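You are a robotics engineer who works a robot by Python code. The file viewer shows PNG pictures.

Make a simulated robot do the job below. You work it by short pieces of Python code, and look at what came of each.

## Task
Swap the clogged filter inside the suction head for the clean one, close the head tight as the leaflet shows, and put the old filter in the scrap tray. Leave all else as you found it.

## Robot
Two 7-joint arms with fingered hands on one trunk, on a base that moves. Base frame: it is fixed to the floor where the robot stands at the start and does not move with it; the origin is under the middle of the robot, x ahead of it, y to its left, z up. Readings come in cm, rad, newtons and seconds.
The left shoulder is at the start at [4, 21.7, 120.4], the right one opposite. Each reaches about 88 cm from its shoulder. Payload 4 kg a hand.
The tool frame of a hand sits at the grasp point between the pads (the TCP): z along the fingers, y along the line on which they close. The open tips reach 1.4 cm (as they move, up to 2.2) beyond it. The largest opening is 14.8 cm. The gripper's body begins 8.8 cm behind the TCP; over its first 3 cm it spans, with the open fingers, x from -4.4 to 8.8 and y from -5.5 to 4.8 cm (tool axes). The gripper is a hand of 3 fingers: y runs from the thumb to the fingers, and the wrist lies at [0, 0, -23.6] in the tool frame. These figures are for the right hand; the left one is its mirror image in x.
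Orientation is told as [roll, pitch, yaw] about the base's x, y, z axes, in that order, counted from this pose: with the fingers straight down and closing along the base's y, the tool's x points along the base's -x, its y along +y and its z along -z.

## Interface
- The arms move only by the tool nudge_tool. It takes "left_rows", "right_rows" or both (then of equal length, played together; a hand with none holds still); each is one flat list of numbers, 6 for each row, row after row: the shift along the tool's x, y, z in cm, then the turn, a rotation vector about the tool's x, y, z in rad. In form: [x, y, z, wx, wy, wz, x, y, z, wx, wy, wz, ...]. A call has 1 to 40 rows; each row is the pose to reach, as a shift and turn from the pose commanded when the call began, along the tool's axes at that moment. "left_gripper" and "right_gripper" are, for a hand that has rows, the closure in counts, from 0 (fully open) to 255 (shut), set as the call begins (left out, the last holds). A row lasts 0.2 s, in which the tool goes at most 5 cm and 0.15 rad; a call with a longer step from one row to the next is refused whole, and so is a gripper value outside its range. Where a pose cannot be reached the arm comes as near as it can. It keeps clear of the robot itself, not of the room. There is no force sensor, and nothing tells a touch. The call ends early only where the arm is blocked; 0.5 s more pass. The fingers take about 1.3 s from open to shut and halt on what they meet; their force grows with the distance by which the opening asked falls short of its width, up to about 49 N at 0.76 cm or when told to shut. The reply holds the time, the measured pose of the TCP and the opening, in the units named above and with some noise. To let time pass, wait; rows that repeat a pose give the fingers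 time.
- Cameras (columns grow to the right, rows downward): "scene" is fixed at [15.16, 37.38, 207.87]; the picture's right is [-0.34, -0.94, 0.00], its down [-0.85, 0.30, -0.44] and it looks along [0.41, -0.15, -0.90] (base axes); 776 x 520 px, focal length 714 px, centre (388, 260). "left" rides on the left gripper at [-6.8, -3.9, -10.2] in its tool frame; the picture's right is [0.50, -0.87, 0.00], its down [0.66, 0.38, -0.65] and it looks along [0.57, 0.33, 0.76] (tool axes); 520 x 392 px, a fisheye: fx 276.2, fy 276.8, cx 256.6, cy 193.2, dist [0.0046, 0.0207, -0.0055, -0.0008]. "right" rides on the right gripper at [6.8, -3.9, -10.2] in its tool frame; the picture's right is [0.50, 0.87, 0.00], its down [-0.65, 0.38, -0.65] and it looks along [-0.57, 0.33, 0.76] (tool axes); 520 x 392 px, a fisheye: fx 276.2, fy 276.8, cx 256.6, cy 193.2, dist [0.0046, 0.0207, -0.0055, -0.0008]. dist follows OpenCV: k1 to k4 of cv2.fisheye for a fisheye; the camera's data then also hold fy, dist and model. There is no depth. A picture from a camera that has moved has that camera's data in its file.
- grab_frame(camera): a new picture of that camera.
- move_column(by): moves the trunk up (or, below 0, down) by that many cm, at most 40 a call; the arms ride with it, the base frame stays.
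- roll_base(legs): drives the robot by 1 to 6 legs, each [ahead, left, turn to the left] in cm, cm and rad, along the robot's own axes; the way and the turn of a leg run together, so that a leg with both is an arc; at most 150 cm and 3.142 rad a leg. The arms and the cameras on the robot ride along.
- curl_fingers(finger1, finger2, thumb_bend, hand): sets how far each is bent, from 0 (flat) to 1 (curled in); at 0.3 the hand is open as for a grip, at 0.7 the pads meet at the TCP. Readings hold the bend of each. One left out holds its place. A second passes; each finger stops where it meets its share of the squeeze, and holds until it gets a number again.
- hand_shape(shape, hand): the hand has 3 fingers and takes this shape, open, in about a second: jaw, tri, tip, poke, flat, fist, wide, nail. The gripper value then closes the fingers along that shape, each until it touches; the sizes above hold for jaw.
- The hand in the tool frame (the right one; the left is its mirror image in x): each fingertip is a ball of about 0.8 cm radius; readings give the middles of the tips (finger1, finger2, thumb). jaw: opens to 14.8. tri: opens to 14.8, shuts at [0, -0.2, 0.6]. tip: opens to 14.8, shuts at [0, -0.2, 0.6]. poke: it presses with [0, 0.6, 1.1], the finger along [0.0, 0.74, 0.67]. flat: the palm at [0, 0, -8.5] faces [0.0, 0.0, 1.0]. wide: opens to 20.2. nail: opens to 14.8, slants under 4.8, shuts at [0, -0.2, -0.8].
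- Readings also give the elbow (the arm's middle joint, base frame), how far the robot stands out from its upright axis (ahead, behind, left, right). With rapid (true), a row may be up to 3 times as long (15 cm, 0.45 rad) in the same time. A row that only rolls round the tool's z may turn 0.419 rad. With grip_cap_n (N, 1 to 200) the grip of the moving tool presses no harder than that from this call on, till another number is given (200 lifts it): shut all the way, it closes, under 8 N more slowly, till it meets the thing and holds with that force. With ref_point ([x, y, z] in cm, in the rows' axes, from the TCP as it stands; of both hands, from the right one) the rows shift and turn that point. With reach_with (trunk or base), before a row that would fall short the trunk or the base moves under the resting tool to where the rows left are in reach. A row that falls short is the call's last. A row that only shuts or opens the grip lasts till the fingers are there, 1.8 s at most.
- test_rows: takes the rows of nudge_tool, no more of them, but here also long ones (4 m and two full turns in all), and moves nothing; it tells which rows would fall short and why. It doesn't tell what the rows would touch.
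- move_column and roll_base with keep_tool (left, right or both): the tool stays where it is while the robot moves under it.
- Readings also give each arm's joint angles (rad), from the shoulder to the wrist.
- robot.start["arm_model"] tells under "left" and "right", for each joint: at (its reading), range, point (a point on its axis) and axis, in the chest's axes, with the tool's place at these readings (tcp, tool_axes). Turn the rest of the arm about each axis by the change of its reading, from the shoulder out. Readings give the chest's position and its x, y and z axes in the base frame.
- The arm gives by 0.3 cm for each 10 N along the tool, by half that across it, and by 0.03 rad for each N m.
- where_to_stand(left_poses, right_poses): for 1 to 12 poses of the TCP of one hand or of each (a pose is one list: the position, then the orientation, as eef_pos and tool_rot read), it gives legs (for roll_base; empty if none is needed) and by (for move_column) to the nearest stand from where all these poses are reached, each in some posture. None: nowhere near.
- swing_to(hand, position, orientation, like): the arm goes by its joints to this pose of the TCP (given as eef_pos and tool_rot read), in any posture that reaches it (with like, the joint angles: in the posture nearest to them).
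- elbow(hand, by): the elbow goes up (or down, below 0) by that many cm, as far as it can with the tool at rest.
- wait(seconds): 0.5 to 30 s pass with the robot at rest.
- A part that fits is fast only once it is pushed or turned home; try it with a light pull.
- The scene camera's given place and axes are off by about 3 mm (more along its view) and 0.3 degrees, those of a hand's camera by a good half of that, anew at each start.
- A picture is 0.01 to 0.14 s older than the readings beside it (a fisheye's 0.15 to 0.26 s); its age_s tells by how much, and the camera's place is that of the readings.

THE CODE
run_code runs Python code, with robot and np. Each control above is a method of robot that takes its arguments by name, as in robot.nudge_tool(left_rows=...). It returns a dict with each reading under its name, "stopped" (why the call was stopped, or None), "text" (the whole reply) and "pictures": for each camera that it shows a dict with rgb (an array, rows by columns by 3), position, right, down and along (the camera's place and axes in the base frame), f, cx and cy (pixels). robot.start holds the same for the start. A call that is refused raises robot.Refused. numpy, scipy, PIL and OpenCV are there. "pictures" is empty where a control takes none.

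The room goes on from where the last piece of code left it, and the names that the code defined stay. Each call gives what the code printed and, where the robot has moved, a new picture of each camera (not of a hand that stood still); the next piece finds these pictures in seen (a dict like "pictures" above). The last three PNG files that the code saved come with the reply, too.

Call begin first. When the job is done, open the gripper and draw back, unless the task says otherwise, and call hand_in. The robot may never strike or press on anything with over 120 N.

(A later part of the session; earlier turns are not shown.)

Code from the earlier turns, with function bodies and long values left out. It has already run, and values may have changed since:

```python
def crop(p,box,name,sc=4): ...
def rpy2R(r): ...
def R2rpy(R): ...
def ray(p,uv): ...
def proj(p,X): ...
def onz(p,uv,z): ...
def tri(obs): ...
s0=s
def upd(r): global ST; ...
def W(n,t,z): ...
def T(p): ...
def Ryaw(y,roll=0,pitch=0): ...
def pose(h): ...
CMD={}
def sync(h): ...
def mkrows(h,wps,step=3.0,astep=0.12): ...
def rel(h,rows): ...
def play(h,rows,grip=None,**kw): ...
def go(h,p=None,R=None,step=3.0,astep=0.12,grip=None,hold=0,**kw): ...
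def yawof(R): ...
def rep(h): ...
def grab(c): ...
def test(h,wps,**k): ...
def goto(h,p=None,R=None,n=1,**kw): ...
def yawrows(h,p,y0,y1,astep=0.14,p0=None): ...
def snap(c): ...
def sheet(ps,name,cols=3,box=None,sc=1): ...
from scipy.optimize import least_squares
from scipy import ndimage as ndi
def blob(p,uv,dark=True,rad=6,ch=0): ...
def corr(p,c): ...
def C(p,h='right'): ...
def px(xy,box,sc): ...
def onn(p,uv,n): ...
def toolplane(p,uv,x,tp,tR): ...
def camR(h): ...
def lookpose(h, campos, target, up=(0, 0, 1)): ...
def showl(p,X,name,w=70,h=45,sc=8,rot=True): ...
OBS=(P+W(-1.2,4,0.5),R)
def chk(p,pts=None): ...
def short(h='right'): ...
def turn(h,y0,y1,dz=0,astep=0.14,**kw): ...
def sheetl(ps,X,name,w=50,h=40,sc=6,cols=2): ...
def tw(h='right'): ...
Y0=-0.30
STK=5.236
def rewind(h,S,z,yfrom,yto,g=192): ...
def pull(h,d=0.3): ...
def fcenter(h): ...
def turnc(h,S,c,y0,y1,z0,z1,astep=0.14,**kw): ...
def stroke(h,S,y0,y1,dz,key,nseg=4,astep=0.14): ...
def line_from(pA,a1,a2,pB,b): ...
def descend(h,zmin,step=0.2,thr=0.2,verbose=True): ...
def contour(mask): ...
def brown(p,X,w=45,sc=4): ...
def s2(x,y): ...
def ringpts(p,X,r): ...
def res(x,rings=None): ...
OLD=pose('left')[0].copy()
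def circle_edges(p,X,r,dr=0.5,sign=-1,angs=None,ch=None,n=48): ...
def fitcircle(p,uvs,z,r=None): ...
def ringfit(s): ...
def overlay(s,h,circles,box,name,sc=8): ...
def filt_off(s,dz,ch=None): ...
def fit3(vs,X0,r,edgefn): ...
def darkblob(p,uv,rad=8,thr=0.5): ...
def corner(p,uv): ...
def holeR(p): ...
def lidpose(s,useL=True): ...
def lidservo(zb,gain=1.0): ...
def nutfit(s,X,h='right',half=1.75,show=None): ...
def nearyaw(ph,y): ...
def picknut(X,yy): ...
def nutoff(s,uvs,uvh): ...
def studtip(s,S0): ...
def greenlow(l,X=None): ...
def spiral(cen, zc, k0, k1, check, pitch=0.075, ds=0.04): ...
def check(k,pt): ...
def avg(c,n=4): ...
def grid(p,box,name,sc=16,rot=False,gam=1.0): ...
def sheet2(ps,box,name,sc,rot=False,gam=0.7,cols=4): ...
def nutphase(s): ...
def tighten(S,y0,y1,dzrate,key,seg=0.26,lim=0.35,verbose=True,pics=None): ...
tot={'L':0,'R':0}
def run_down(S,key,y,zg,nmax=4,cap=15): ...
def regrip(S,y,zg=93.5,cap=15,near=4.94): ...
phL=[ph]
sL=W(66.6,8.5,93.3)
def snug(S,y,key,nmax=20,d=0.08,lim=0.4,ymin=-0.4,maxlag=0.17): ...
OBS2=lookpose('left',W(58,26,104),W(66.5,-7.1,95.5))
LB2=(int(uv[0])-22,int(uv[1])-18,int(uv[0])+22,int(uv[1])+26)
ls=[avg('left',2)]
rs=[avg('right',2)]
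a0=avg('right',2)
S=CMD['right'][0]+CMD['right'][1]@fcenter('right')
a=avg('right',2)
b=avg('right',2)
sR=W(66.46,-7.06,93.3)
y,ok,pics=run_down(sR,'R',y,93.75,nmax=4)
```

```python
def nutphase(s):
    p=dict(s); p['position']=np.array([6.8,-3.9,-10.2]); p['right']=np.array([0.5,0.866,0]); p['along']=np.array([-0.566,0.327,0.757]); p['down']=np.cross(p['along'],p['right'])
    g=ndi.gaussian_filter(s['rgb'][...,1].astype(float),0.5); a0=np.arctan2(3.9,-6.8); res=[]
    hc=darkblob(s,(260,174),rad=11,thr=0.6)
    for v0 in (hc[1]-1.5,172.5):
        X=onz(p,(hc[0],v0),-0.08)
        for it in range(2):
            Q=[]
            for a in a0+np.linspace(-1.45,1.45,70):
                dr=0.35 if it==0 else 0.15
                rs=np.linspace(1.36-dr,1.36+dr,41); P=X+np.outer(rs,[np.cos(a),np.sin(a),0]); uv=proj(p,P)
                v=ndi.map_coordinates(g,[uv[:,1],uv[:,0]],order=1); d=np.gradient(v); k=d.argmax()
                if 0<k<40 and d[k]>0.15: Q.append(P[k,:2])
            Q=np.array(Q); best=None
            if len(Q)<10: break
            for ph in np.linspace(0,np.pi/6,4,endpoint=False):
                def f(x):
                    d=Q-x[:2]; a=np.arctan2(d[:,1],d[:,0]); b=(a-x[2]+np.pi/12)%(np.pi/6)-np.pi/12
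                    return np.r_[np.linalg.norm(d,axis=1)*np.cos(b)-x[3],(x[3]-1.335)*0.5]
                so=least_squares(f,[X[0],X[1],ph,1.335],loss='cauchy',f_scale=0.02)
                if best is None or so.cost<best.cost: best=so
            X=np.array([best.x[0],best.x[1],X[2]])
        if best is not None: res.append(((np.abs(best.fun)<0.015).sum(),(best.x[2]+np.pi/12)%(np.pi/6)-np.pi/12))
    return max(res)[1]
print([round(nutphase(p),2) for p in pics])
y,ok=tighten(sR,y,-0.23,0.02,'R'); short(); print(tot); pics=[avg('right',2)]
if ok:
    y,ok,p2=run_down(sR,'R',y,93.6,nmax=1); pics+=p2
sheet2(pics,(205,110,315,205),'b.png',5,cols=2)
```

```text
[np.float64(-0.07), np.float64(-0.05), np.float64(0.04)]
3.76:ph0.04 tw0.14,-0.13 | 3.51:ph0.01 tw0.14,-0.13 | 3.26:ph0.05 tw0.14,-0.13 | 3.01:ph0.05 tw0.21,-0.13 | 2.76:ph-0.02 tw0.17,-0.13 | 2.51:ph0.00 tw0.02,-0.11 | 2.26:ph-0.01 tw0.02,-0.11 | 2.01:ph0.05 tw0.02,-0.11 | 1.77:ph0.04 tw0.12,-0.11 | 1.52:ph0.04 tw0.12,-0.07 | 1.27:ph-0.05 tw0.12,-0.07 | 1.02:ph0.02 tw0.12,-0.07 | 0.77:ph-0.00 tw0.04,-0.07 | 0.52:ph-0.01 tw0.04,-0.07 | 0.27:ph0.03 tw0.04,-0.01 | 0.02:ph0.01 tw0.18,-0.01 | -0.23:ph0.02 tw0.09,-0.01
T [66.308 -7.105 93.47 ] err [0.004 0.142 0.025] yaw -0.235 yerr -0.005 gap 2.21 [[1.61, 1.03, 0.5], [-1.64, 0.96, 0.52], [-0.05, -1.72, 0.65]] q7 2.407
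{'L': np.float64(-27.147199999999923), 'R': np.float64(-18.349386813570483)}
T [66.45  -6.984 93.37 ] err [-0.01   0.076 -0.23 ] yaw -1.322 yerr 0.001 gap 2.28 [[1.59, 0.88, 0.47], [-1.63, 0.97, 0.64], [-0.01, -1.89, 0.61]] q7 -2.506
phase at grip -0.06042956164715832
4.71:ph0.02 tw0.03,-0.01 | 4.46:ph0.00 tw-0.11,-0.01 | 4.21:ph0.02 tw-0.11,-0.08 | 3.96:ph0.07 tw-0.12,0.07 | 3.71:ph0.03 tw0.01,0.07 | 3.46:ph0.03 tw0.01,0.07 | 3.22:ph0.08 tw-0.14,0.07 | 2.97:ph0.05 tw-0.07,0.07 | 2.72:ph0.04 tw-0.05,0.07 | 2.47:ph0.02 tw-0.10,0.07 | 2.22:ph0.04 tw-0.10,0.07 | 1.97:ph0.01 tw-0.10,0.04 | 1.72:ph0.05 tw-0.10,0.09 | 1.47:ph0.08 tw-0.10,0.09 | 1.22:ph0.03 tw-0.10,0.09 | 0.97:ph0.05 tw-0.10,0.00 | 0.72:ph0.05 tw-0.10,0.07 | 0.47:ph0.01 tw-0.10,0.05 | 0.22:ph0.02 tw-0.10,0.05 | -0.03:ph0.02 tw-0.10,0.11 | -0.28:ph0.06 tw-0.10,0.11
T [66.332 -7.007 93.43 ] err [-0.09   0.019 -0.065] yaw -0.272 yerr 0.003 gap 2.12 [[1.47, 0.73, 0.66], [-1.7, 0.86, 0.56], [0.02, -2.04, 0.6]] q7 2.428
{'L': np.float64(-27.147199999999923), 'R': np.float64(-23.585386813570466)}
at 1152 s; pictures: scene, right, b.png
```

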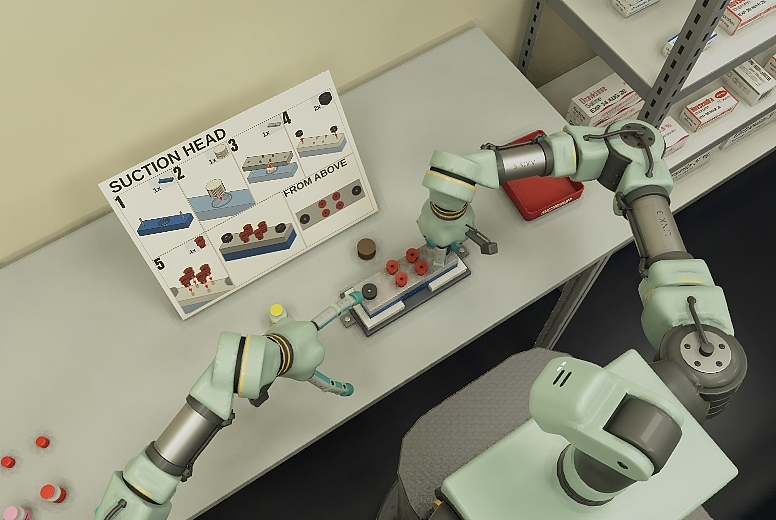

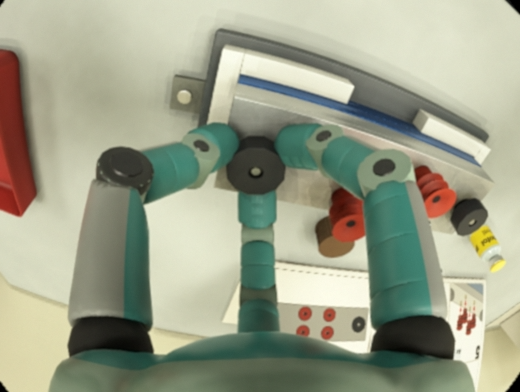

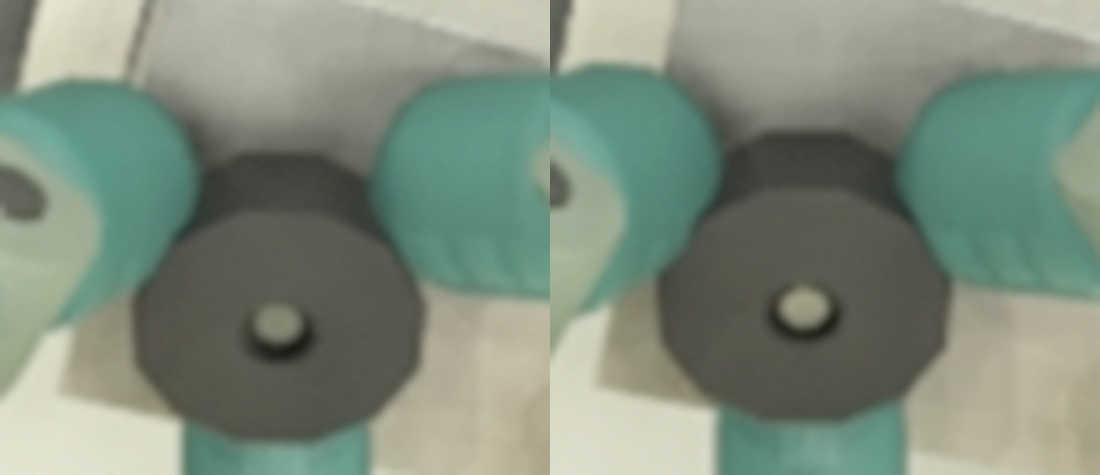

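```python
y=regrip(sR,y,zg=93.6)
y,ok=tighten(sR,y,y-STK,0.005,'R',seg=0.12); short(); print(tot)
grid(avg('right',2),(205,110,315,205),'b.png',7,gam=0.7)
```

```text
T [66.359 -6.891 93.37 ] err [-0.101  0.169 -0.23 ] yaw -1.353 yerr -0.003 gap 2.21 [[1.53, 0.84, 0.6], [-1.9, 0.93, 0.58], [0.05, -1.67, 0.49]] q7 -2.463
phase at grip 0.0042269307002887335
4.81:ph-0.12 tw-0.04,0.00 | 4.70:ph-0.08 tw0.13,0.03 | 4.58:ph-0.00 tw0.13,-0.07 | 4.46:ph-0.10 tw-0.03,-0.02 | 4.34:ph-0.07 tw0.09,0.03 | 4.22:ph-0.09 tw0.09,0.03 | 4.10:ph-0.11 tw0.09,0.03 | 3.98:ph-0.08 tw0.13,0.03 | 3.86:ph-0.10 tw0.10,0.03 | 3.74:ph-0.06 tw0.10,0.03 | 3.62:ph-0.08 tw0.10,0.03 | 3.51:ph-0.11 tw0.02,0.03 | 3.39:ph-0.09 tw0.02,0.03 | 3.27:ph-0.13 tw0.02,0.02
RESIST at 3.2671234749373825 tot -25.251386813570463 [ 0.022  0.024 -0.07 ] [-0.009 -0.05  -0.162]
T [66.631 -6.915 93.43 ] err [-0.009 -0.05  -0.162] yaw -3.011 yerr 0.005 gap 2.16 [[1.41, 0.84, 0.54], [-1.78, 1.0, 0.47], [-0.07, -1.62, 0.43]] q7 -0.867
{'L': np.float64(-27.147199999999923), 'R': np.float64(-25.251386813570463)}
at 1179 s; pictures: scene, right, b.png
```

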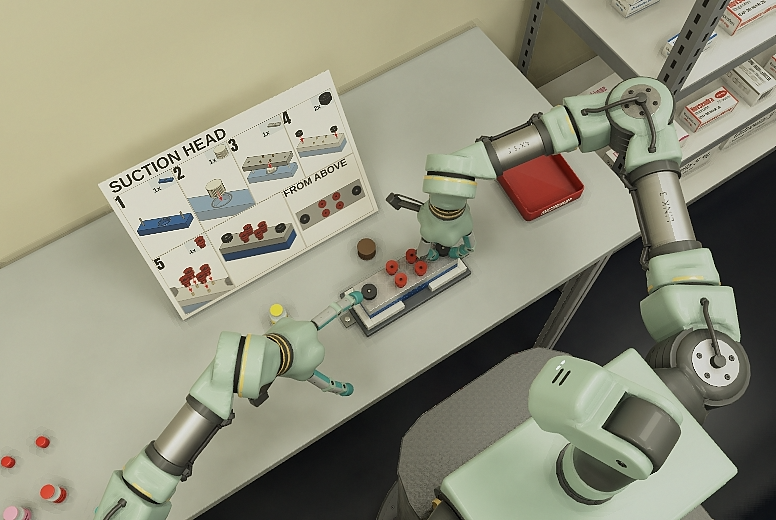

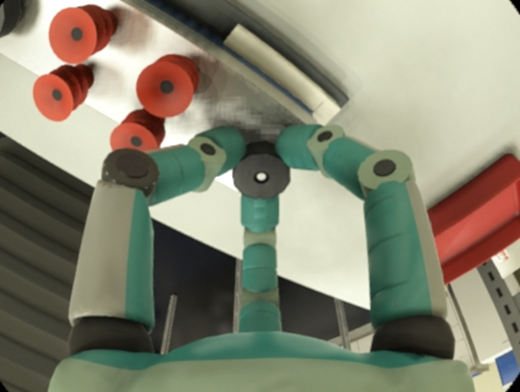

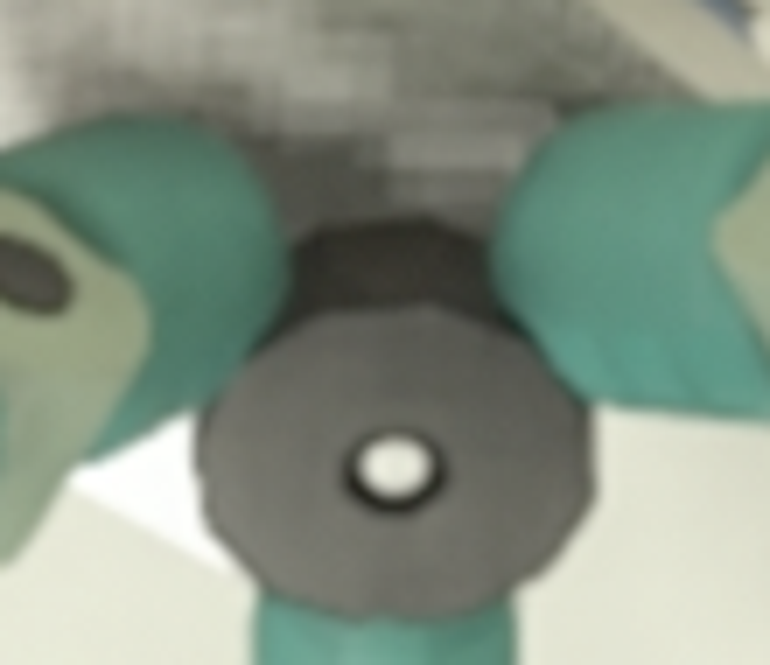

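```python
def lookphase(S):
    go('right',grip=190,hold=1); go('right',CMD['right'][0]+[0,0,2.3],step=1.2); sync('right')
    s_=avg('right',2); X,ph,r,e=nutfit(s_,S+[0,0,0.05]); print('NUT',T(X),'phase %.3f'%ph,r,e); return ph
def cycle(S,key,y,ph,cap,near,**kw):
    y1=nearyaw(ph,near); turn('right',y,y1,astep=0.3); y=y1; sync('right')
    goto('right',[S[0],S[1],94.6],Ryaw(y),n=0); sync('right'); goto('right',[S[0],S[1],93.62],Ryaw(y),step=0.6)
    go('right',grip=255,hold=1,grip_cap_n=cap); short()
    y=snug(S,y,key,**kw); return y,lookphase(S)
ph=lookphase(sR); phR=[ph]
y,ph=cycle(sR,'R',y,ph,15,3.3,d=0.07,nmax=30); phR.append(ph)
```

```text
NUT [66.437 -6.991 93.35 ] phase 0.196 1.336499553453172 0.005022910555564031
T [66.404 -6.963 93.57 ] err [-0.056  0.097 -0.05 ] yaw -2.945 yerr 0.000 gap 2.55 [[1.73, 0.89, 0.5], [-1.53, 0.89, 0.49], [-0.03, -1.75, 0.51]] q7 -0.93
y 3.27 lag 0.04 nut turned 0.03 tw [-0.212 -0.085 -0.03 ] e [ 0.025  0.057 -0.03 ]
y 3.20 lag -0.01 nut turned 0.15 tw [ 0.006  0.026 -0.03 ] e [ 0.057  0.072 -0.04 ]
y 3.13 lag -0.02 nut turned 0.23 tw [ 0.006  0.026 -0.03 ] e [ 0.06   0.052 -0.01 ]
y 3.06 lag 0.02 nut turned 0.26 tw [ 0.006 -0.008  0.   ] e [-0.045  0.059  0.17 ]
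y 2.99 lag 0.06 nut turned 0.29 tw [ 0.006 -0.165  0.   ] e [-0.037  0.07   0.15 ]
y 2.92 lag 0.02 nut turned 0.40 tw [0.006 0.044 0.   ] e [-0.016  0.047  0.13 ]
y 2.85 lag 0.05 nut turned 0.44 tw [ 0.006 -0.126  0.   ] e [-0.008  0.059  0.13 ]
y 2.78 lag 0.09 nut turned 0.47 tw [ 0.006 -0.126  0.   ] e [0.074 0.125 0.03 ]
y 2.71 lag 0.05 nut turned 0.58 tw [ 0.006 -0.111  0.   ] e [0.053 0.103 0.03 ]
y 2.64 lag 0.05 nut turned 0.65 tw [ 0.006 -0.042 -0.03 ] e [0.06  0.075 0.03 ]
y 2.57 lag 0.04 nut turned 0.73 tw [ 0.006 -0.034 -0.03 ] e [0.081 0.065 0.03 ]
y 2.50 lag 0.05 nut turned 0.79 tw [ 0.006 -0.034 -0.03 ] e [0.076 0.072 0.03 ]
y 2.43 lag -0.08 nut turned 0.99 tw [ 0.006 -0.034 -0.03 ] e [0.07  0.079 0.03 ]
y 2.36 lag 0.07 nut turned 0.91 tw [ 0.006 -0.034 -0.03 ] e [ 0.1    0.109 -0.08 ]
y 2.29 lag 0.05 nut turned 1.00 tw [ 0.006 -0.034 -0.03 ] e [ 0.111  0.103 -0.08 ]
y 2.22 lag 0.08 nut turned 1.04 tw [ 0.006 -0.049  0.07 ] e [ 0.129  0.086 -0.09 ]
y 2.15 lag 0.10 nut turned 1.09 tw [ 0.006 -0.049  0.06 ] e [ 0.118  0.076 -0.09 ]
y 2.08 lag 0.04 nut turned 1.22 tw [0.006 0.053 0.06 ] e [ 0.104 -0.035  0.11 ]
y 2.01 lag 0.09 nut turned 1.24 tw [0.006 0.053 0.06 ] e [ 0.102 -0.046  0.11 ]
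y 1.94 lag 0.04 nut turned 1.36 tw [0.006 0.053 0.02 ] e [ 0.123 -0.051  0.11 ]
y 1.87 lag -0.02 nut turned 1.49 tw [0.006 0.053 0.02 ] e [ 0.122 -0.061  0.1  ]
y 1.80 lag 0.08 nut turned 1.46 tw [ 0.006 -0.024  0.02 ] e [ 0.068 -0.036 -0.01 ]
y 1.73 lag 0.09 nut turned 1.52 tw [ 0.006 -0.065  0.02 ] e [ 0.06  -0.033 -0.02 ]
y 1.66 lag 0.14 nut turned 1.54 tw [ 0.006 -0.169  0.02 ] e [ 0.041 -0.036 -0.02 ]
y 1.59 lag 0.15 nut turned 1.60 tw [-0.052 -0.025  0.02 ] e [ 0.039 -0.054 -0.02 ]
y 1.52 lag 0.15 nut turned 1.67 tw [-0.052 -0.025  0.02 ] e [ 0.029 -0.058 -0.02 ]
y 1.45 lag 0.17 nut turned 1.72 tw [-0.017 -0.025  0.02 ] e [ 0.127 -0.006 -0.01 ]
y 1.38 lag 0.16 nut turned 1.80 tw [-0.017 -0.025  0.02 ] e [ 0.099 -0.046 -0.01 ]
y 1.31 lag 0.17 nut turned 1.86 tw [-0.017 -0.025  0.02 ] e [ 0.013 -0.031  0.06 ]
lag limit
NUT [66.445 -7.06  93.35 ] phase 0.519 1.3517785055530913 0.004520279730242049
at 1228 s; pictures: scene, right
```

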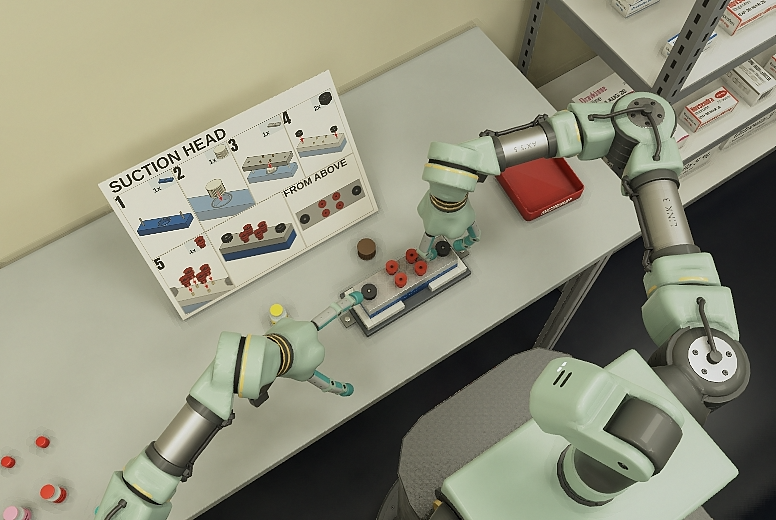

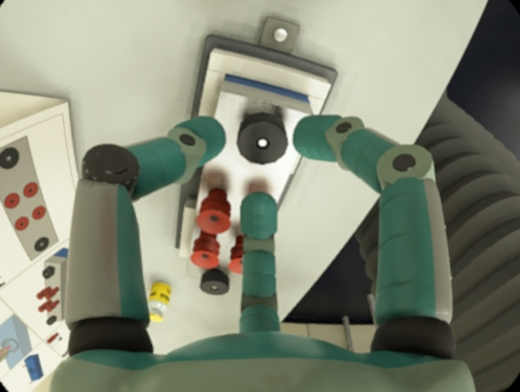

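```python
for k in range(3):
    y,ph=cycle(sR,'R',y,ph,15,2.6,d=0.06,nmax=25); phR.append(ph)
    dd=(phR[-2]-phR[-1]+0.1)%(np.pi/6)-0.1; print('gain mod 30deg',dd)
    if abs(dd)<0.03: break
print(phR,tot)
```

```text
T [66.351 -7.012 93.42 ] err [-0.109  0.048 -0.2  ] yaw 2.612 yerr -0.001 gap 2.08 [[1.56, 0.99, 0.64], [-1.73, 0.9, 0.59], [-0.07, -1.79, 0.58]] q7 -0.244
y 2.55 lag 0.06 nut turned -0.00 tw [-0.063 -0.078 -0.07 ] e [-0.168 -0.017 -0.19 ]
y 2.49 lag 0.11 nut turned 0.01 tw [-0.063 -0.133 -0.07 ] e [-0.099 -0.018 -0.05 ]
y 2.43 lag 0.16 nut turned 0.02 tw [-0.171 -0.133  0.01 ] e [-0.076  0.002 -0.07 ]
y 2.37 lag 0.19 nut turned 0.05 tw [-0.213 -0.027  0.02 ] e [-0.058  0.044 -0.1  ]
lag limit
NUT [66.595 -7.164 93.35 ] phase 0.520 1.3471834660163549 0.004679232628090224
gain mod 30deg -0.0012702911911190995
[np.float64(0.1963747503522945), np.float64(0.5186588873796352), np.float64(0.5199291785707543)] {'L': np.float64(-27.147199999999923), 'R': np.float64(-27.521386813570466)}
at 1243 s; pictures: scene, right
```

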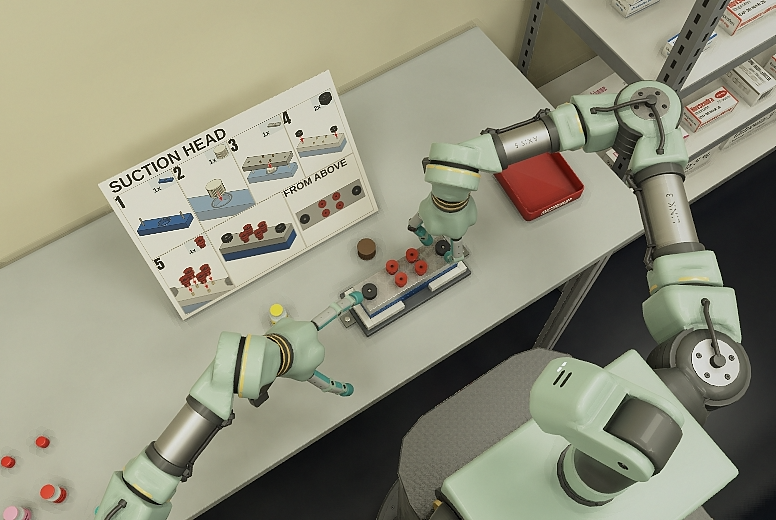

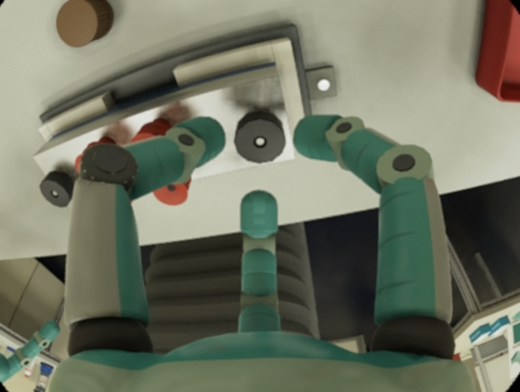

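```python
sR=W(66.47,-7.04,93.3)
y,ph=cycle(sR,'R',y,ph,22,2.6,d=0.04,nmax=30,lim=0.33,maxlag=0.16); phR.append(ph); print(phR)
```

```text
T [66.632 -7.213 93.61 ] err [ 0.162 -0.173 -0.01 ] yaw 2.615 yerr 0.001 gap 2.24 [[1.54, 0.98, 0.65], [-1.73, 0.95, 0.6], [-0.02, -1.71, 0.46]] q7 -0.255
y 2.57 lag 0.03 nut turned 0.01 tw [ 0.079 -0.035 -0.02 ] e [-0.019 -0.141  0.03 ]
y 2.53 lag 0.04 nut turned 0.04 tw [-0.109 -0.096  0.03 ] e [-0.    -0.089  0.03 ]
y 2.49 lag 0.09 nut turned 0.03 tw [-0.109 -0.271  0.06 ] e [-0.008 -0.02  -0.1  ]
y 2.45 lag 0.09 nut turned 0.07 tw [-0.109 -0.271 -0.01 ] e [ 0.007  0.013 -0.11 ]
y 2.41 lag 0.15 nut turned 0.05 tw [-0.109 -0.271  0.06 ] e [-0.014  0.023 -0.1  ]
y 2.37 lag 0.20 nut turned 0.04 tw [-0.109 -0.071  0.06 ] e [ 0.092  0.178 -0.13 ]
lag limit
NUT [66.606 -7.158 93.35 ] phase 0.512 1.3401193995255969 0.005489757130875295
[np.float64(0.1963747503522945), np.float64(0.5186588873796352), np.float64(0.5199291785707543), np.float64(0.512419489326418)]
at 1259 s; pictures: scene
```

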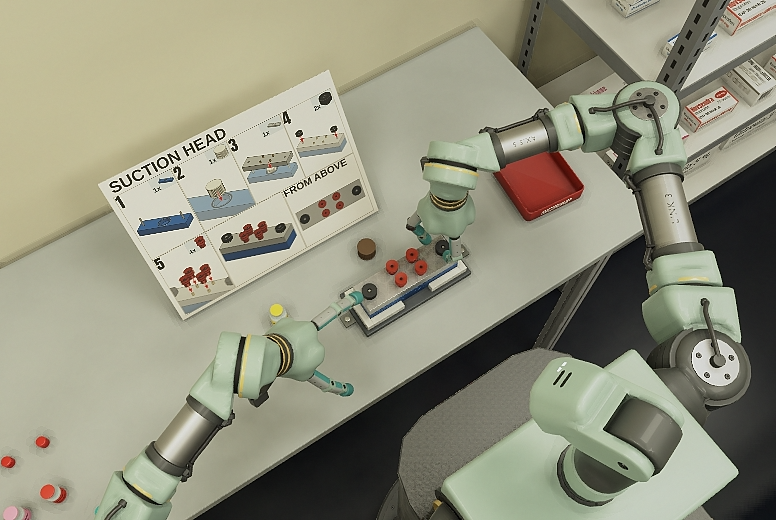

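```python
go('left',*OBS,step=2); sync('left')
go('right',CMD['right'][0]+[0,0,2]); sync('right')
goto('right',[sL[0],sL[1],97.8],Ryaw(y)); goto('right',[sL[0],sL[1],96],Ryaw(y))
s_=avg('right',2); X,ph,r,e=nutfit(s_,sL+[0,0,0.05]); print('left nut',T(X),ph,r,e); phL.append(ph)
y,ph=cycle(sL,'L',y,ph,22,2.5,d=0.04,nmax=30,lim=0.33,maxlag=0.16); phL.append(ph); print(phL)
showl(avg('left'),W(66.6,5,92),'a.png',w=50,h=35,sc=10)
```

```text
left nut [66.664  8.515 93.35 ] 0.47288711184036436 1.3363703843866943 0.0054528293352476
T [66.566  8.617 93.6  ] err [-0.034  0.117 -0.02 ] yaw 2.563 yerr -0.004 gap 2.3 [[1.76, 0.97, 0.46], [-1.55, 0.73, 0.42], [0.05, -1.68, 0.59]] q7 -0.035
y 2.53 lag -0.06 nut turned 0.10 tw [-0.032 -0.046  0.05 ] e [-0.037 -0.105 -0.05 ]
y 2.49 lag -0.03 nut turned 0.11 tw [ 0.029 -0.036  0.05 ] e [-0.096 -0.022 -0.1  ]
y 2.45 lag -0.03 nut turned 0.15 tw [-0.222 -0.222  0.   ] e [-0.105  0.017 -0.1  ]
y 2.41 lag 0.10 nut turned 0.06 tw [-0.187 -0.252  0.   ] e [-0.06   0.065 -0.07 ]
y 2.37 lag 0.11 nut turned 0.09 tw [-0.053 -0.099  0.   ] e [-0.014  0.071 -0.09 ]
y 2.33 lag 0.07 nut turned 0.17 tw [0.022 0.024 0.   ] e [-0.003  0.025 -0.04 ]
y 2.29 lag -0.01 nut turned 0.29 tw [0.022 0.017 0.   ] e [-0.015  0.005 -0.04 ]
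y 2.25 lag 0.07 nut turned 0.25 tw [ 0.022 -0.01   0.   ] e [-0.014  0.002 -0.04 ]
y 2.21 lag 0.08 nut turned 0.28 tw [ 0.022 -0.01   0.   ] e [-0.012  0.    -0.03 ]
y 2.17 lag 0.08 nut turned 0.32 tw [ 0.022 -0.011  0.   ] e [0.112 0.123 0.04 ]
y 2.13 lag 0.10 nut turned 0.34 tw [ 0.022 -0.011  0.   ] e [0.094 0.127 0.05 ]
y 2.09 lag 0.27 nut turned 0.21 tw [ 0.022 -0.011  0.   ] e [0.103 0.155 0.04 ]
lag limit
NUT [66.489  8.548 93.35 ] phase 0.206 1.353992509130702 0.010156397476727363
[np.float64(0.46353771485842193), np.float64(0.46237391010187445), np.float64(0.47288711184036436), np.float64(0.20603519727821723)]
at 1292 s; pictures: scene, right, left, a.png
```

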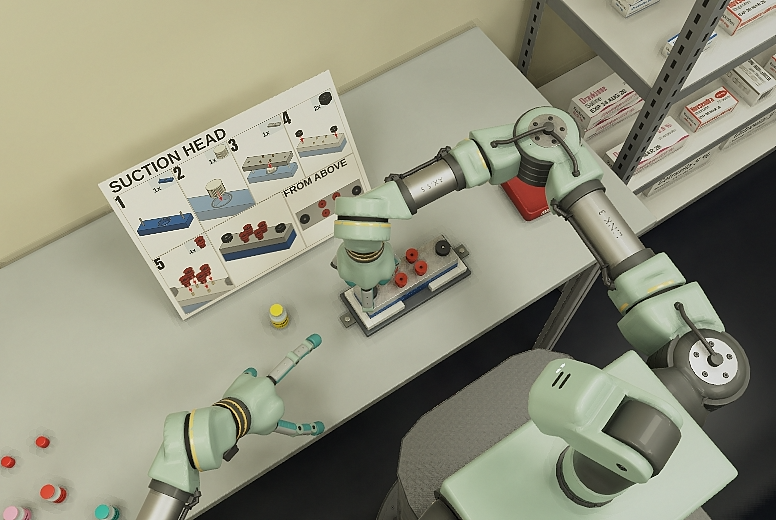

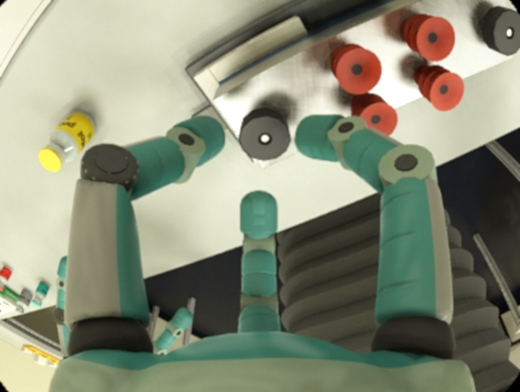

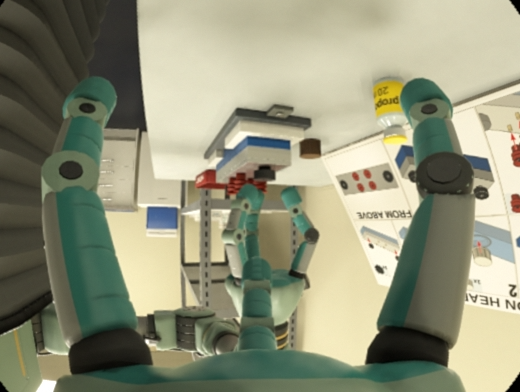

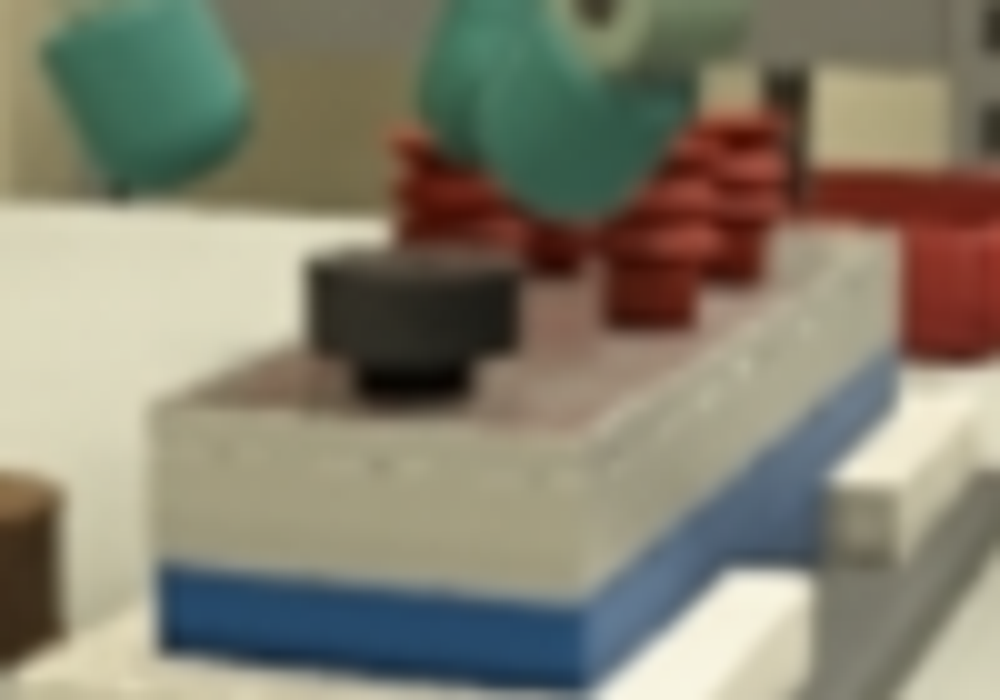

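```python
for k in range(3):
    y,ph=cycle(sL,'L',y,ph,22,2.7,d=0.04,nmax=30,lim=0.33,maxlag=0.17); phL.append(ph)
    dd=(phL[-2]-phL[-1]+0.1)%(np.pi/6)-0.1; print('gain mod 30deg',dd)
    if abs(dd)<0.04: break
print(phL)
```

```text
T [66.452  8.398 93.5  ] err [-0.148 -0.102 -0.12 ] yaw 2.827 yerr 0.003 gap 2.28 [[1.56, 0.86, 0.62], [-1.52, 0.97, 0.54], [0.01, -1.9, 0.66]] q7 -0.281
y 2.78 lag 0.06 nut turned -0.02 tw [-0.095 -0.08   0.12 ] e [-0.121 -0.045 -0.13 ]
y 2.74 lag 0.02 nut turned 0.06 tw [-0.095 -0.08   0.12 ] e [-0.101 -0.06  -0.13 ]
y 2.70 lag 0.09 nut turned 0.03 tw [-0.095 -0.08   0.12 ] e [-0.004 -0.011 -0.14 ]
y 2.66 lag 0.08 nut turned 0.08 tw [-0.095 -0.08   0.05 ] e [-0.003 -0.021 -0.16 ]
y 2.62 lag 0.13 nut turned 0.07 tw [-0.095 -0.089  0.05 ] e [ 0.029 -0.029 -0.15 ]
y 2.58 lag 0.17 nut turned 0.07 tw [-0.095 -0.089  0.05 ] e [ 0.049 -0.044 -0.15 ]
lag limit
NUT [66.532  8.531 93.35 ] phase 0.187 1.3475384885940034 0.003859999148420279
gain mod 30deg 0.01890069383368448
[np.float64(0.46353771485842193), np.float64(0.46237391010187445), np.float64(0.47288711184036436), np.float64(0.20603519727821723), np.float64(0.18713450344453275)]
at 1308 s; pictures: scene, right
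```

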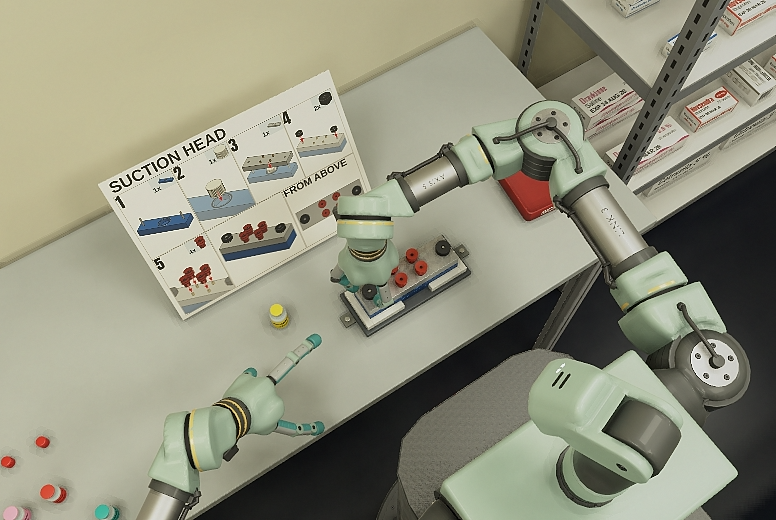

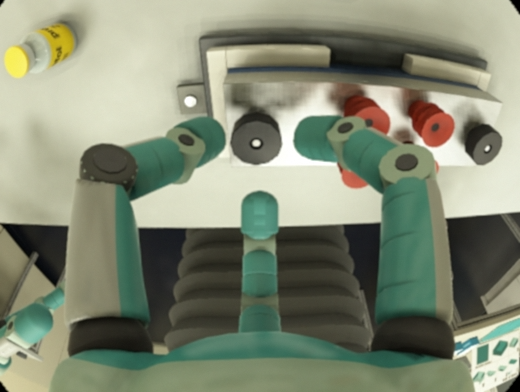

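```python
go('right',CMD['right'][0]+[0,0,2]); sync('right')
goto('right',[sR[0],sR[1],97.8],Ryaw(y)); goto('right',[sR[0],sR[1],96],Ryaw(y))
s_=avg('right',2); X,ph,r,e=nutfit(s_,sR+[0,0,0.05]); print('right nut',T(X),ph,r,e); phR.append(ph)
for k in range(3):
    y,ph=cycle(sR,'R',y,ph,22,2.1+0.5*k,d=0.04,nmax=30,lim=0.33,maxlag=0.17); phR.append(ph)
    dd=(phR[-2]-phR[-1]+0.1)%(np.pi/6)-0.1; print('gain mod 30deg',dd)
    if abs(dd)<0.04: break
print(phR)
```

```text
right nut [66.549 -7.164 93.35 ] 0.5019348069477828 1.339629139242302 0.003773067868592661
T [66.406 -6.953 93.77 ] err [-0.064  0.087  0.15 ] yaw 2.066 yerr -0.007 gap 2.36 [[1.64, 1.11, 0.46], [-1.48, 0.88, 0.51], [0.04, -1.85, 0.45]] q7 0.278
y 2.03 lag 0.04 nut turned 0.00 tw [-0.082 -0.022  0.04 ] e [-0.043 -0.03   0.16 ]
y 1.99 lag -0.19 nut turned 0.27 tw [-0.145 -0.078  0.   ] e [-0.011 -0.093  0.18 ]
y 1.95 lag -0.28 nut turned 0.40 tw [-0.145 -0.044  0.02 ] e [-0.046 -0.088  0.17 ]
y 1.91 lag -0.43 nut turned 0.59 tw [-0.2   -0.044  0.   ] e [-0.125 -0.052  0.02 ]
y 1.87 lag -0.64 nut turned 0.84 tw [-0.267  0.069  0.04 ] e [-0.146  0.011  0.17 ]
y 1.83 lag -0.75 nut turned 0.99 tw [0.177 1.337 0.02 ] e [0.17  0.025 0.24 ]
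twist limit
NUT [66.497 -7.116 93.35 ] phase 0.513 1.3530162989888235 0.006553440743392036
gain mod 30deg -0.011438157129985305
[np.float64(0.1963747503522945), np.float64(0.5186588873796352), np.float64(0.5199291785707543), np.float64(0.512419489326418), np.float64(0.5019348069477828), np.float64(0.5133729640777681)]
at 1331 s; pictures: scene, right
```

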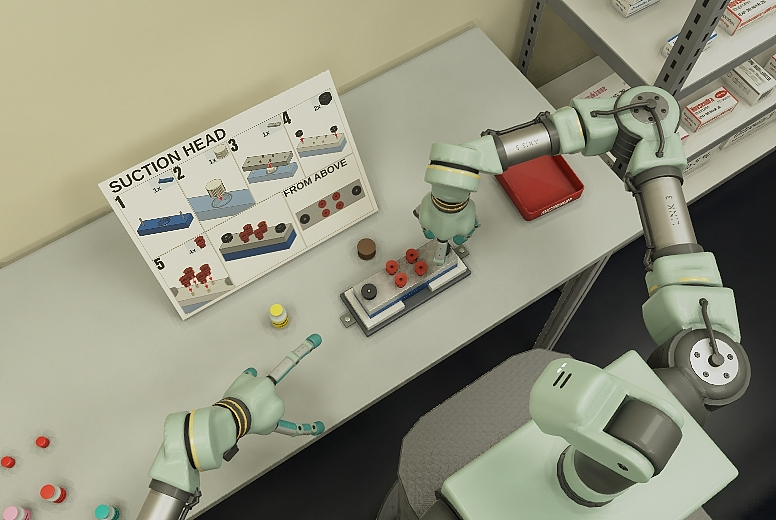

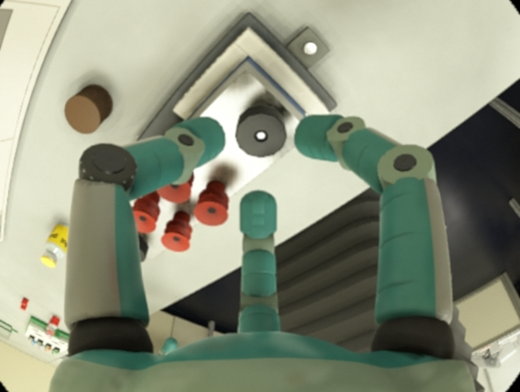

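```python
go('right',CMD['right'][0]+[0,0,3]); sync('right')
play('right',yawrows('right',W(66.6,0.7,100),y,-0.52),grip=0); y=-0.52; sync('right')
c3=avg('right',3); chk(c3); crop(c3,(110,20,410,190),'a.png',5)
showl(avg('left'),W(66.6,2,92),'b.png',w=60,h=40,sc=9)
go('right',grip=165,hold=2)
X=OLD.copy(); X[2]=88.4
goto('right',[X[0],X[1],98],Ryaw(Y0)); y=Y0; goto('right',[X[0],X[1],92.5],Ryaw(Y0),step=1.5); s_=snap('right'); p=C(s_)
X,r,e=fitcircle(p,[u for u,d in circle_edges(p,X,1.75,0.5,sign=1,ch=2,angs=np.linspace(-1.5,1.9,30))],88.4); print(T(X),r,e,T(OLD)); OLDX=X
```

```text
c1 px [223.208  93.978] dT [-0.056 -0.025  0.   ] 62
c2 px [290.437  95.31 ] dT [-0.031 -0.047  0.   ] 58
c3 px [224.879 134.101] dT [-0.077 -0.043  0.   ] 59
c4 px [286.976 135.273] dT [-0.049 -0.06   0.   ] 63
sR px [145.175 112.018] dT [-0.184 -0.003  0.   ] 56
sL px [367.292 116.573] dT [-0.084 -0.073  0.   ] 60
[76.42   2.871 88.4  ] 1.7190457102190775 0.006334180322176586 [76.463  3.142 88.62 ]
at 1344 s; pictures: scene, right, a.png, b.png
```

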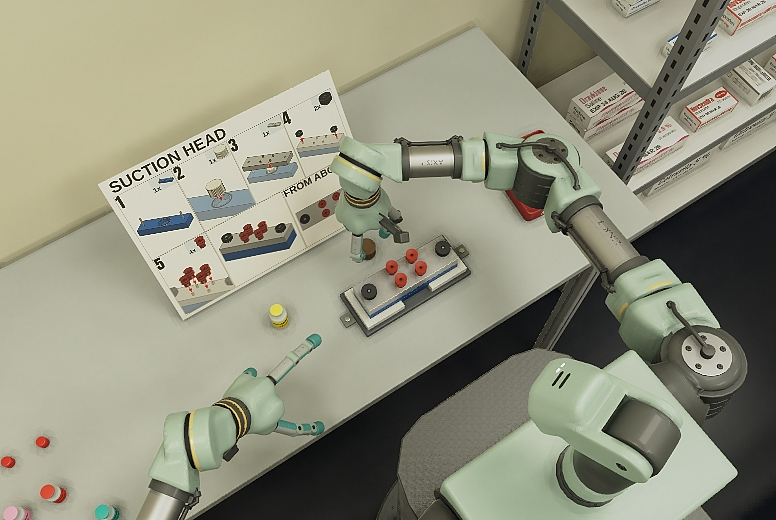

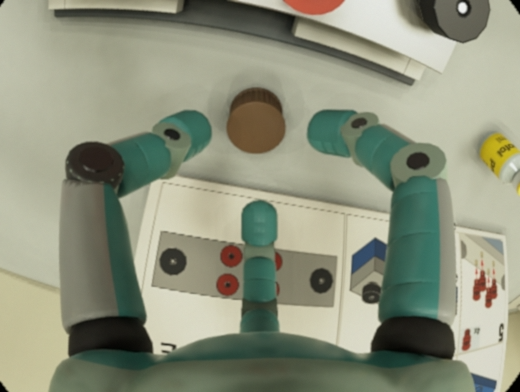

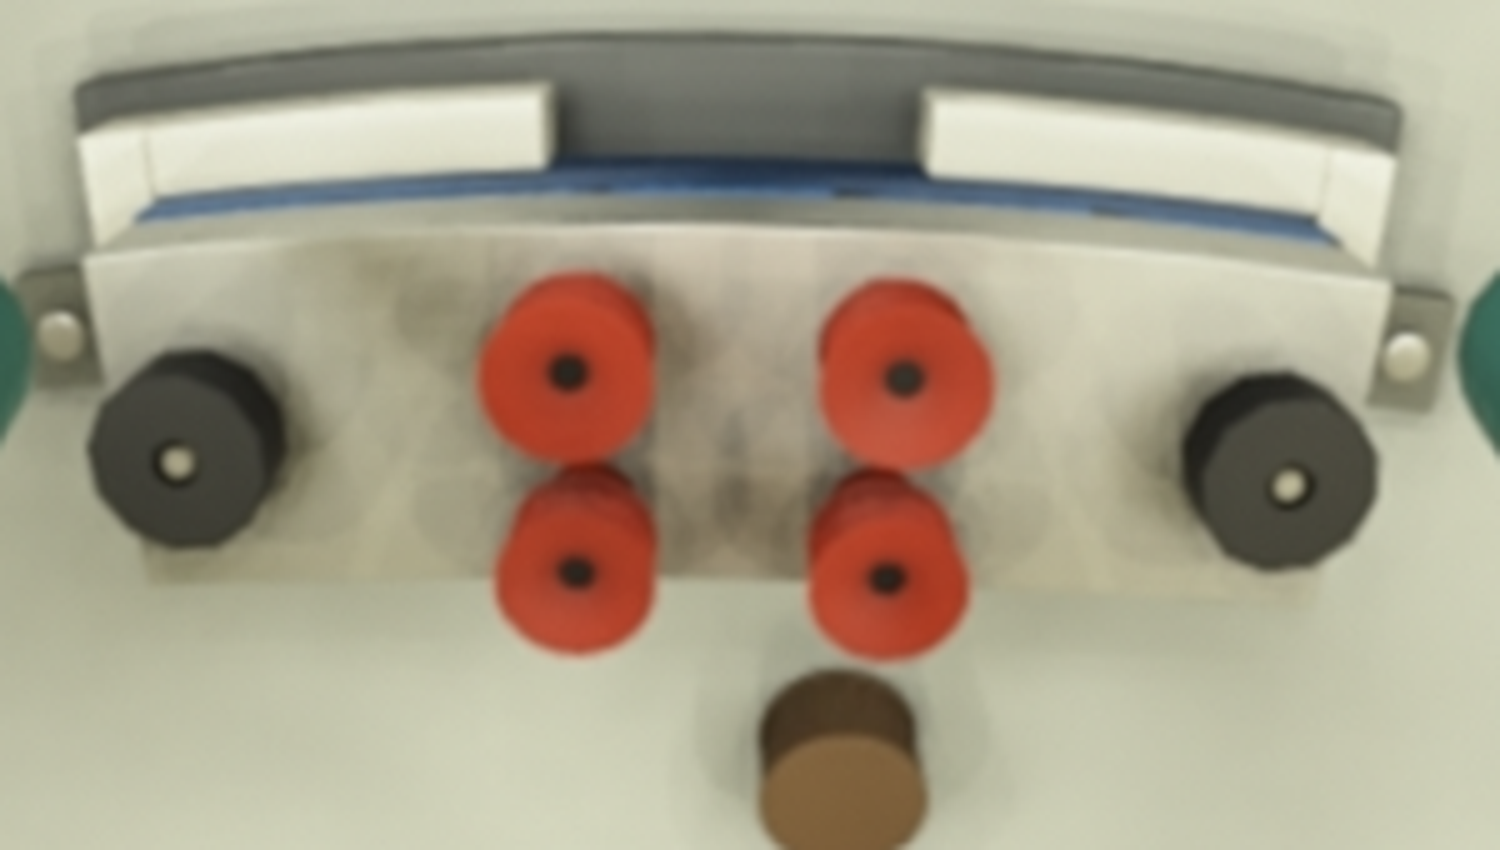

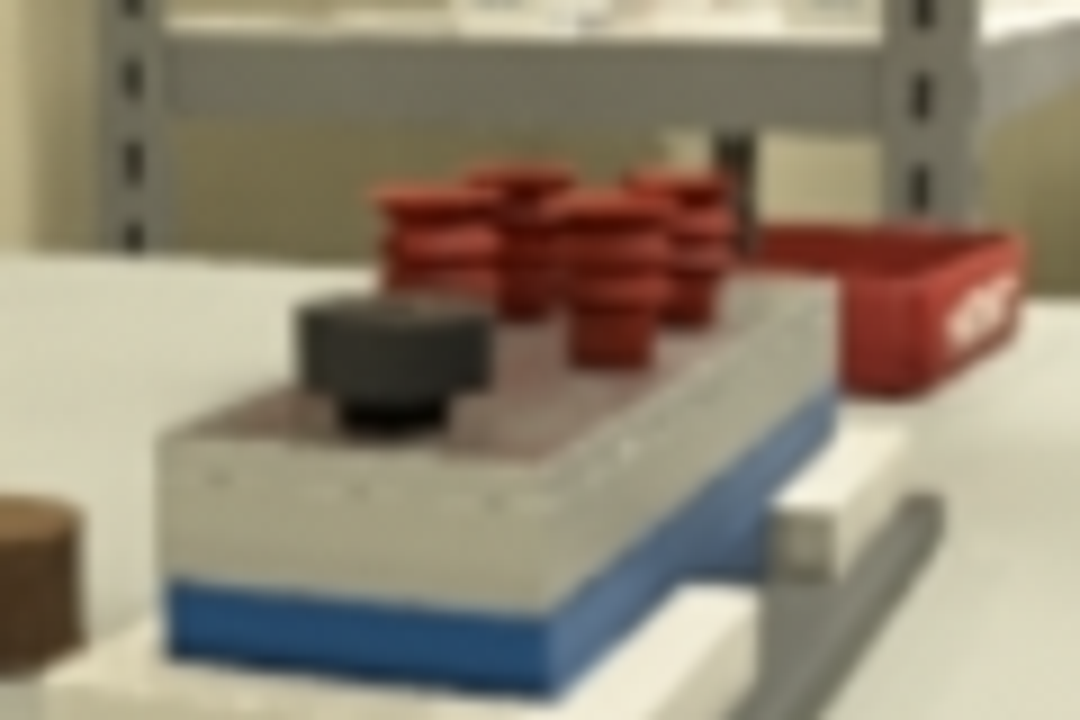

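```python
goto('right',[OLDX[0],OLDX[1],88.4],Ryaw(y),step=1); short()
go('right',grip=188,hold=1); go('right',grip=255,hold=3,grip_cap_n=8); short()
go('right',CMD['right'][0]+[0,0,2],step=0.6); a=snap('right'); short()
go('right',CMD['right'][0]+[0,0,8],step=2); sync('right')
cs=[T(onz(s0,uv,89.2)) for uv in [(540,130),(584,187),(529,214),(487,153)]]; print(cs); TC=np.mean(cs,0)
print(test('right',[(W(TC[0],TC[1],98),Ryaw(y)),(W(TC[0],TC[1],88.5),Ryaw(y))]))
go('right',W(74,-20,98.4),step=2); rep('right')
go('right',W(TC[0],TC[1],96),step=1.5); rep('right'); sync('right')
```

```text
T [76.598  2.761 88.35 ] err [ 0.178 -0.111 -0.05 ] yaw -0.292 yerr 0.008 gap 5.16 [[2.92, 1.67, 0.61], [-2.92, 1.66, 0.63], [0.09, -3.4, 0.59]] q7 2.278
T [76.599  2.719 88.36 ] err [ 0.179 -0.152 -0.04 ] yaw -0.292 yerr 0.008 gap 3.15 [[1.98, 1.18, 0.44], [-1.98, 1.2, 0.47], [0.0, -2.12, 0.52]] q7 2.278
T [76.499  2.774 90.31 ] err [ 0.079 -0.097 -0.09 ] yaw -0.292 yerr 0.008 gap 3.15 [[1.98, 1.18, 0.44], [-1.98, 1.2, 0.47], [0.0, -2.12, 0.52]] q7 2.276
[array([ 79.534, -40.538,  89.2  ]), array([ 64.223, -39.263,  89.2  ]), array([ 65.3  , -26.577,  89.2  ]), array([ 80.904, -28.2  ,  89.2  ])]
every row is in reach
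right fingertips at the last pose, as now bent (base frame): [[76.4, -14.4, 88.1], [80.4, -14.7, 88.1], [78.2, -18.0, 88.1]]
right T [ 73.992 -19.978  98.62 ] err [-0.008  0.022  0.22 ] rerr [ 0.002  0.001 -0.   ] yaw -0.292 gap 3.16 bend [0.62, 0.62, 0.62] 
   q [1.517, 0.787, -1.442, 1.569, -2.286, 2.039, 1.96] elb [ 51.94  -37.268 120.1  ] t 1355.6
right T [ 72.468 -33.515  95.99 ] err [-0.022  0.13  -0.01 ] rerr [ 0.002  0.001 -0.   ] yaw -0.292 gap 3.16 bend [0.62, 0.62, 0.62] 
   q [1.478, 1.011, -1.463, 1.466, -2.251, 1.946, 1.686] elb [ 45.692 -42.878 119.6  ] t 1358.7
at 1359 s; pictures: scene, right
```

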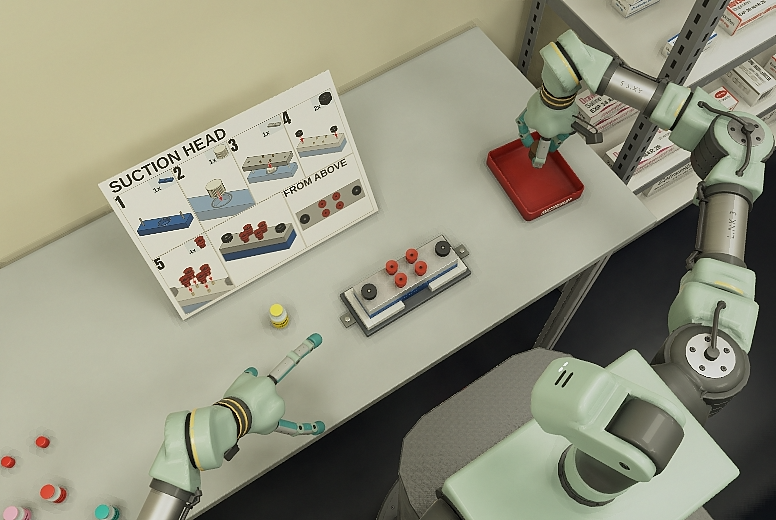

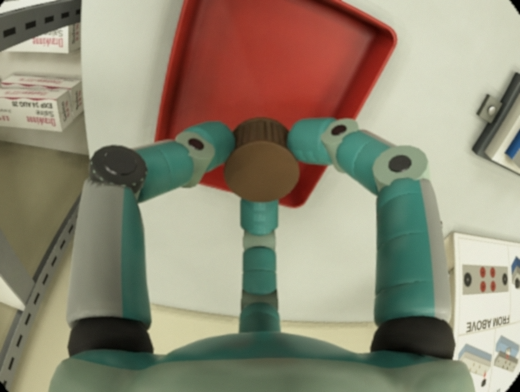

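```python
go('right',W(TC[0],TC[1],89.6),step=1.2); short()
print(descend('right',88.1,step=0.2,thr=0.2)); short()
go('right',[*CMD['right'][0][:2],pose('right')[0][2]+0.02]); go('right',grip=172,hold=2); short(); a=snap('right')
go('right',CMD['right'][0]+[0,0,3],step=1); go('right',CMD['right'][0]+[0,0,7],step=2); b=snap('right')
sheet([a,b],'a.png',2,None,1.5)
```

```text
T [ 72.438 -33.641  89.6  ] err [-0.052  0.003  0.   ] yaw -0.292 yerr 0.000 gap 3.16 [[1.97, 1.25, 0.49], [-1.98, 1.2, 0.47], [0.0, -2.12, 0.52]] q7 1.737
  cmd 89.40 z 89.50 [ 0.097 -0.104  0.1  ]
  cmd 89.20 z 89.44 [ 0.074 -0.027  0.24 ]
True
T [ 72.564 -33.672  89.44 ] err [ 0.074 -0.027  0.24 ] yaw -0.292 yerr -0.000 gap 3.19 [[2.21, 1.27, 0.51], [-1.98, 1.2, 0.47], [0.0, -2.12, 0.52]] q7 1.74
T [ 72.458 -33.687  89.62 ] err [-0.032 -0.043  0.16 ] yaw -0.292 yerr -0.000 gap 4.9 [[2.81, 1.61, 0.59], [-2.71, 1.57, 0.56], [0.04, -3.21, 0.62]] q7 1.738
at 1367 s; pictures: scene, right, a.png
```

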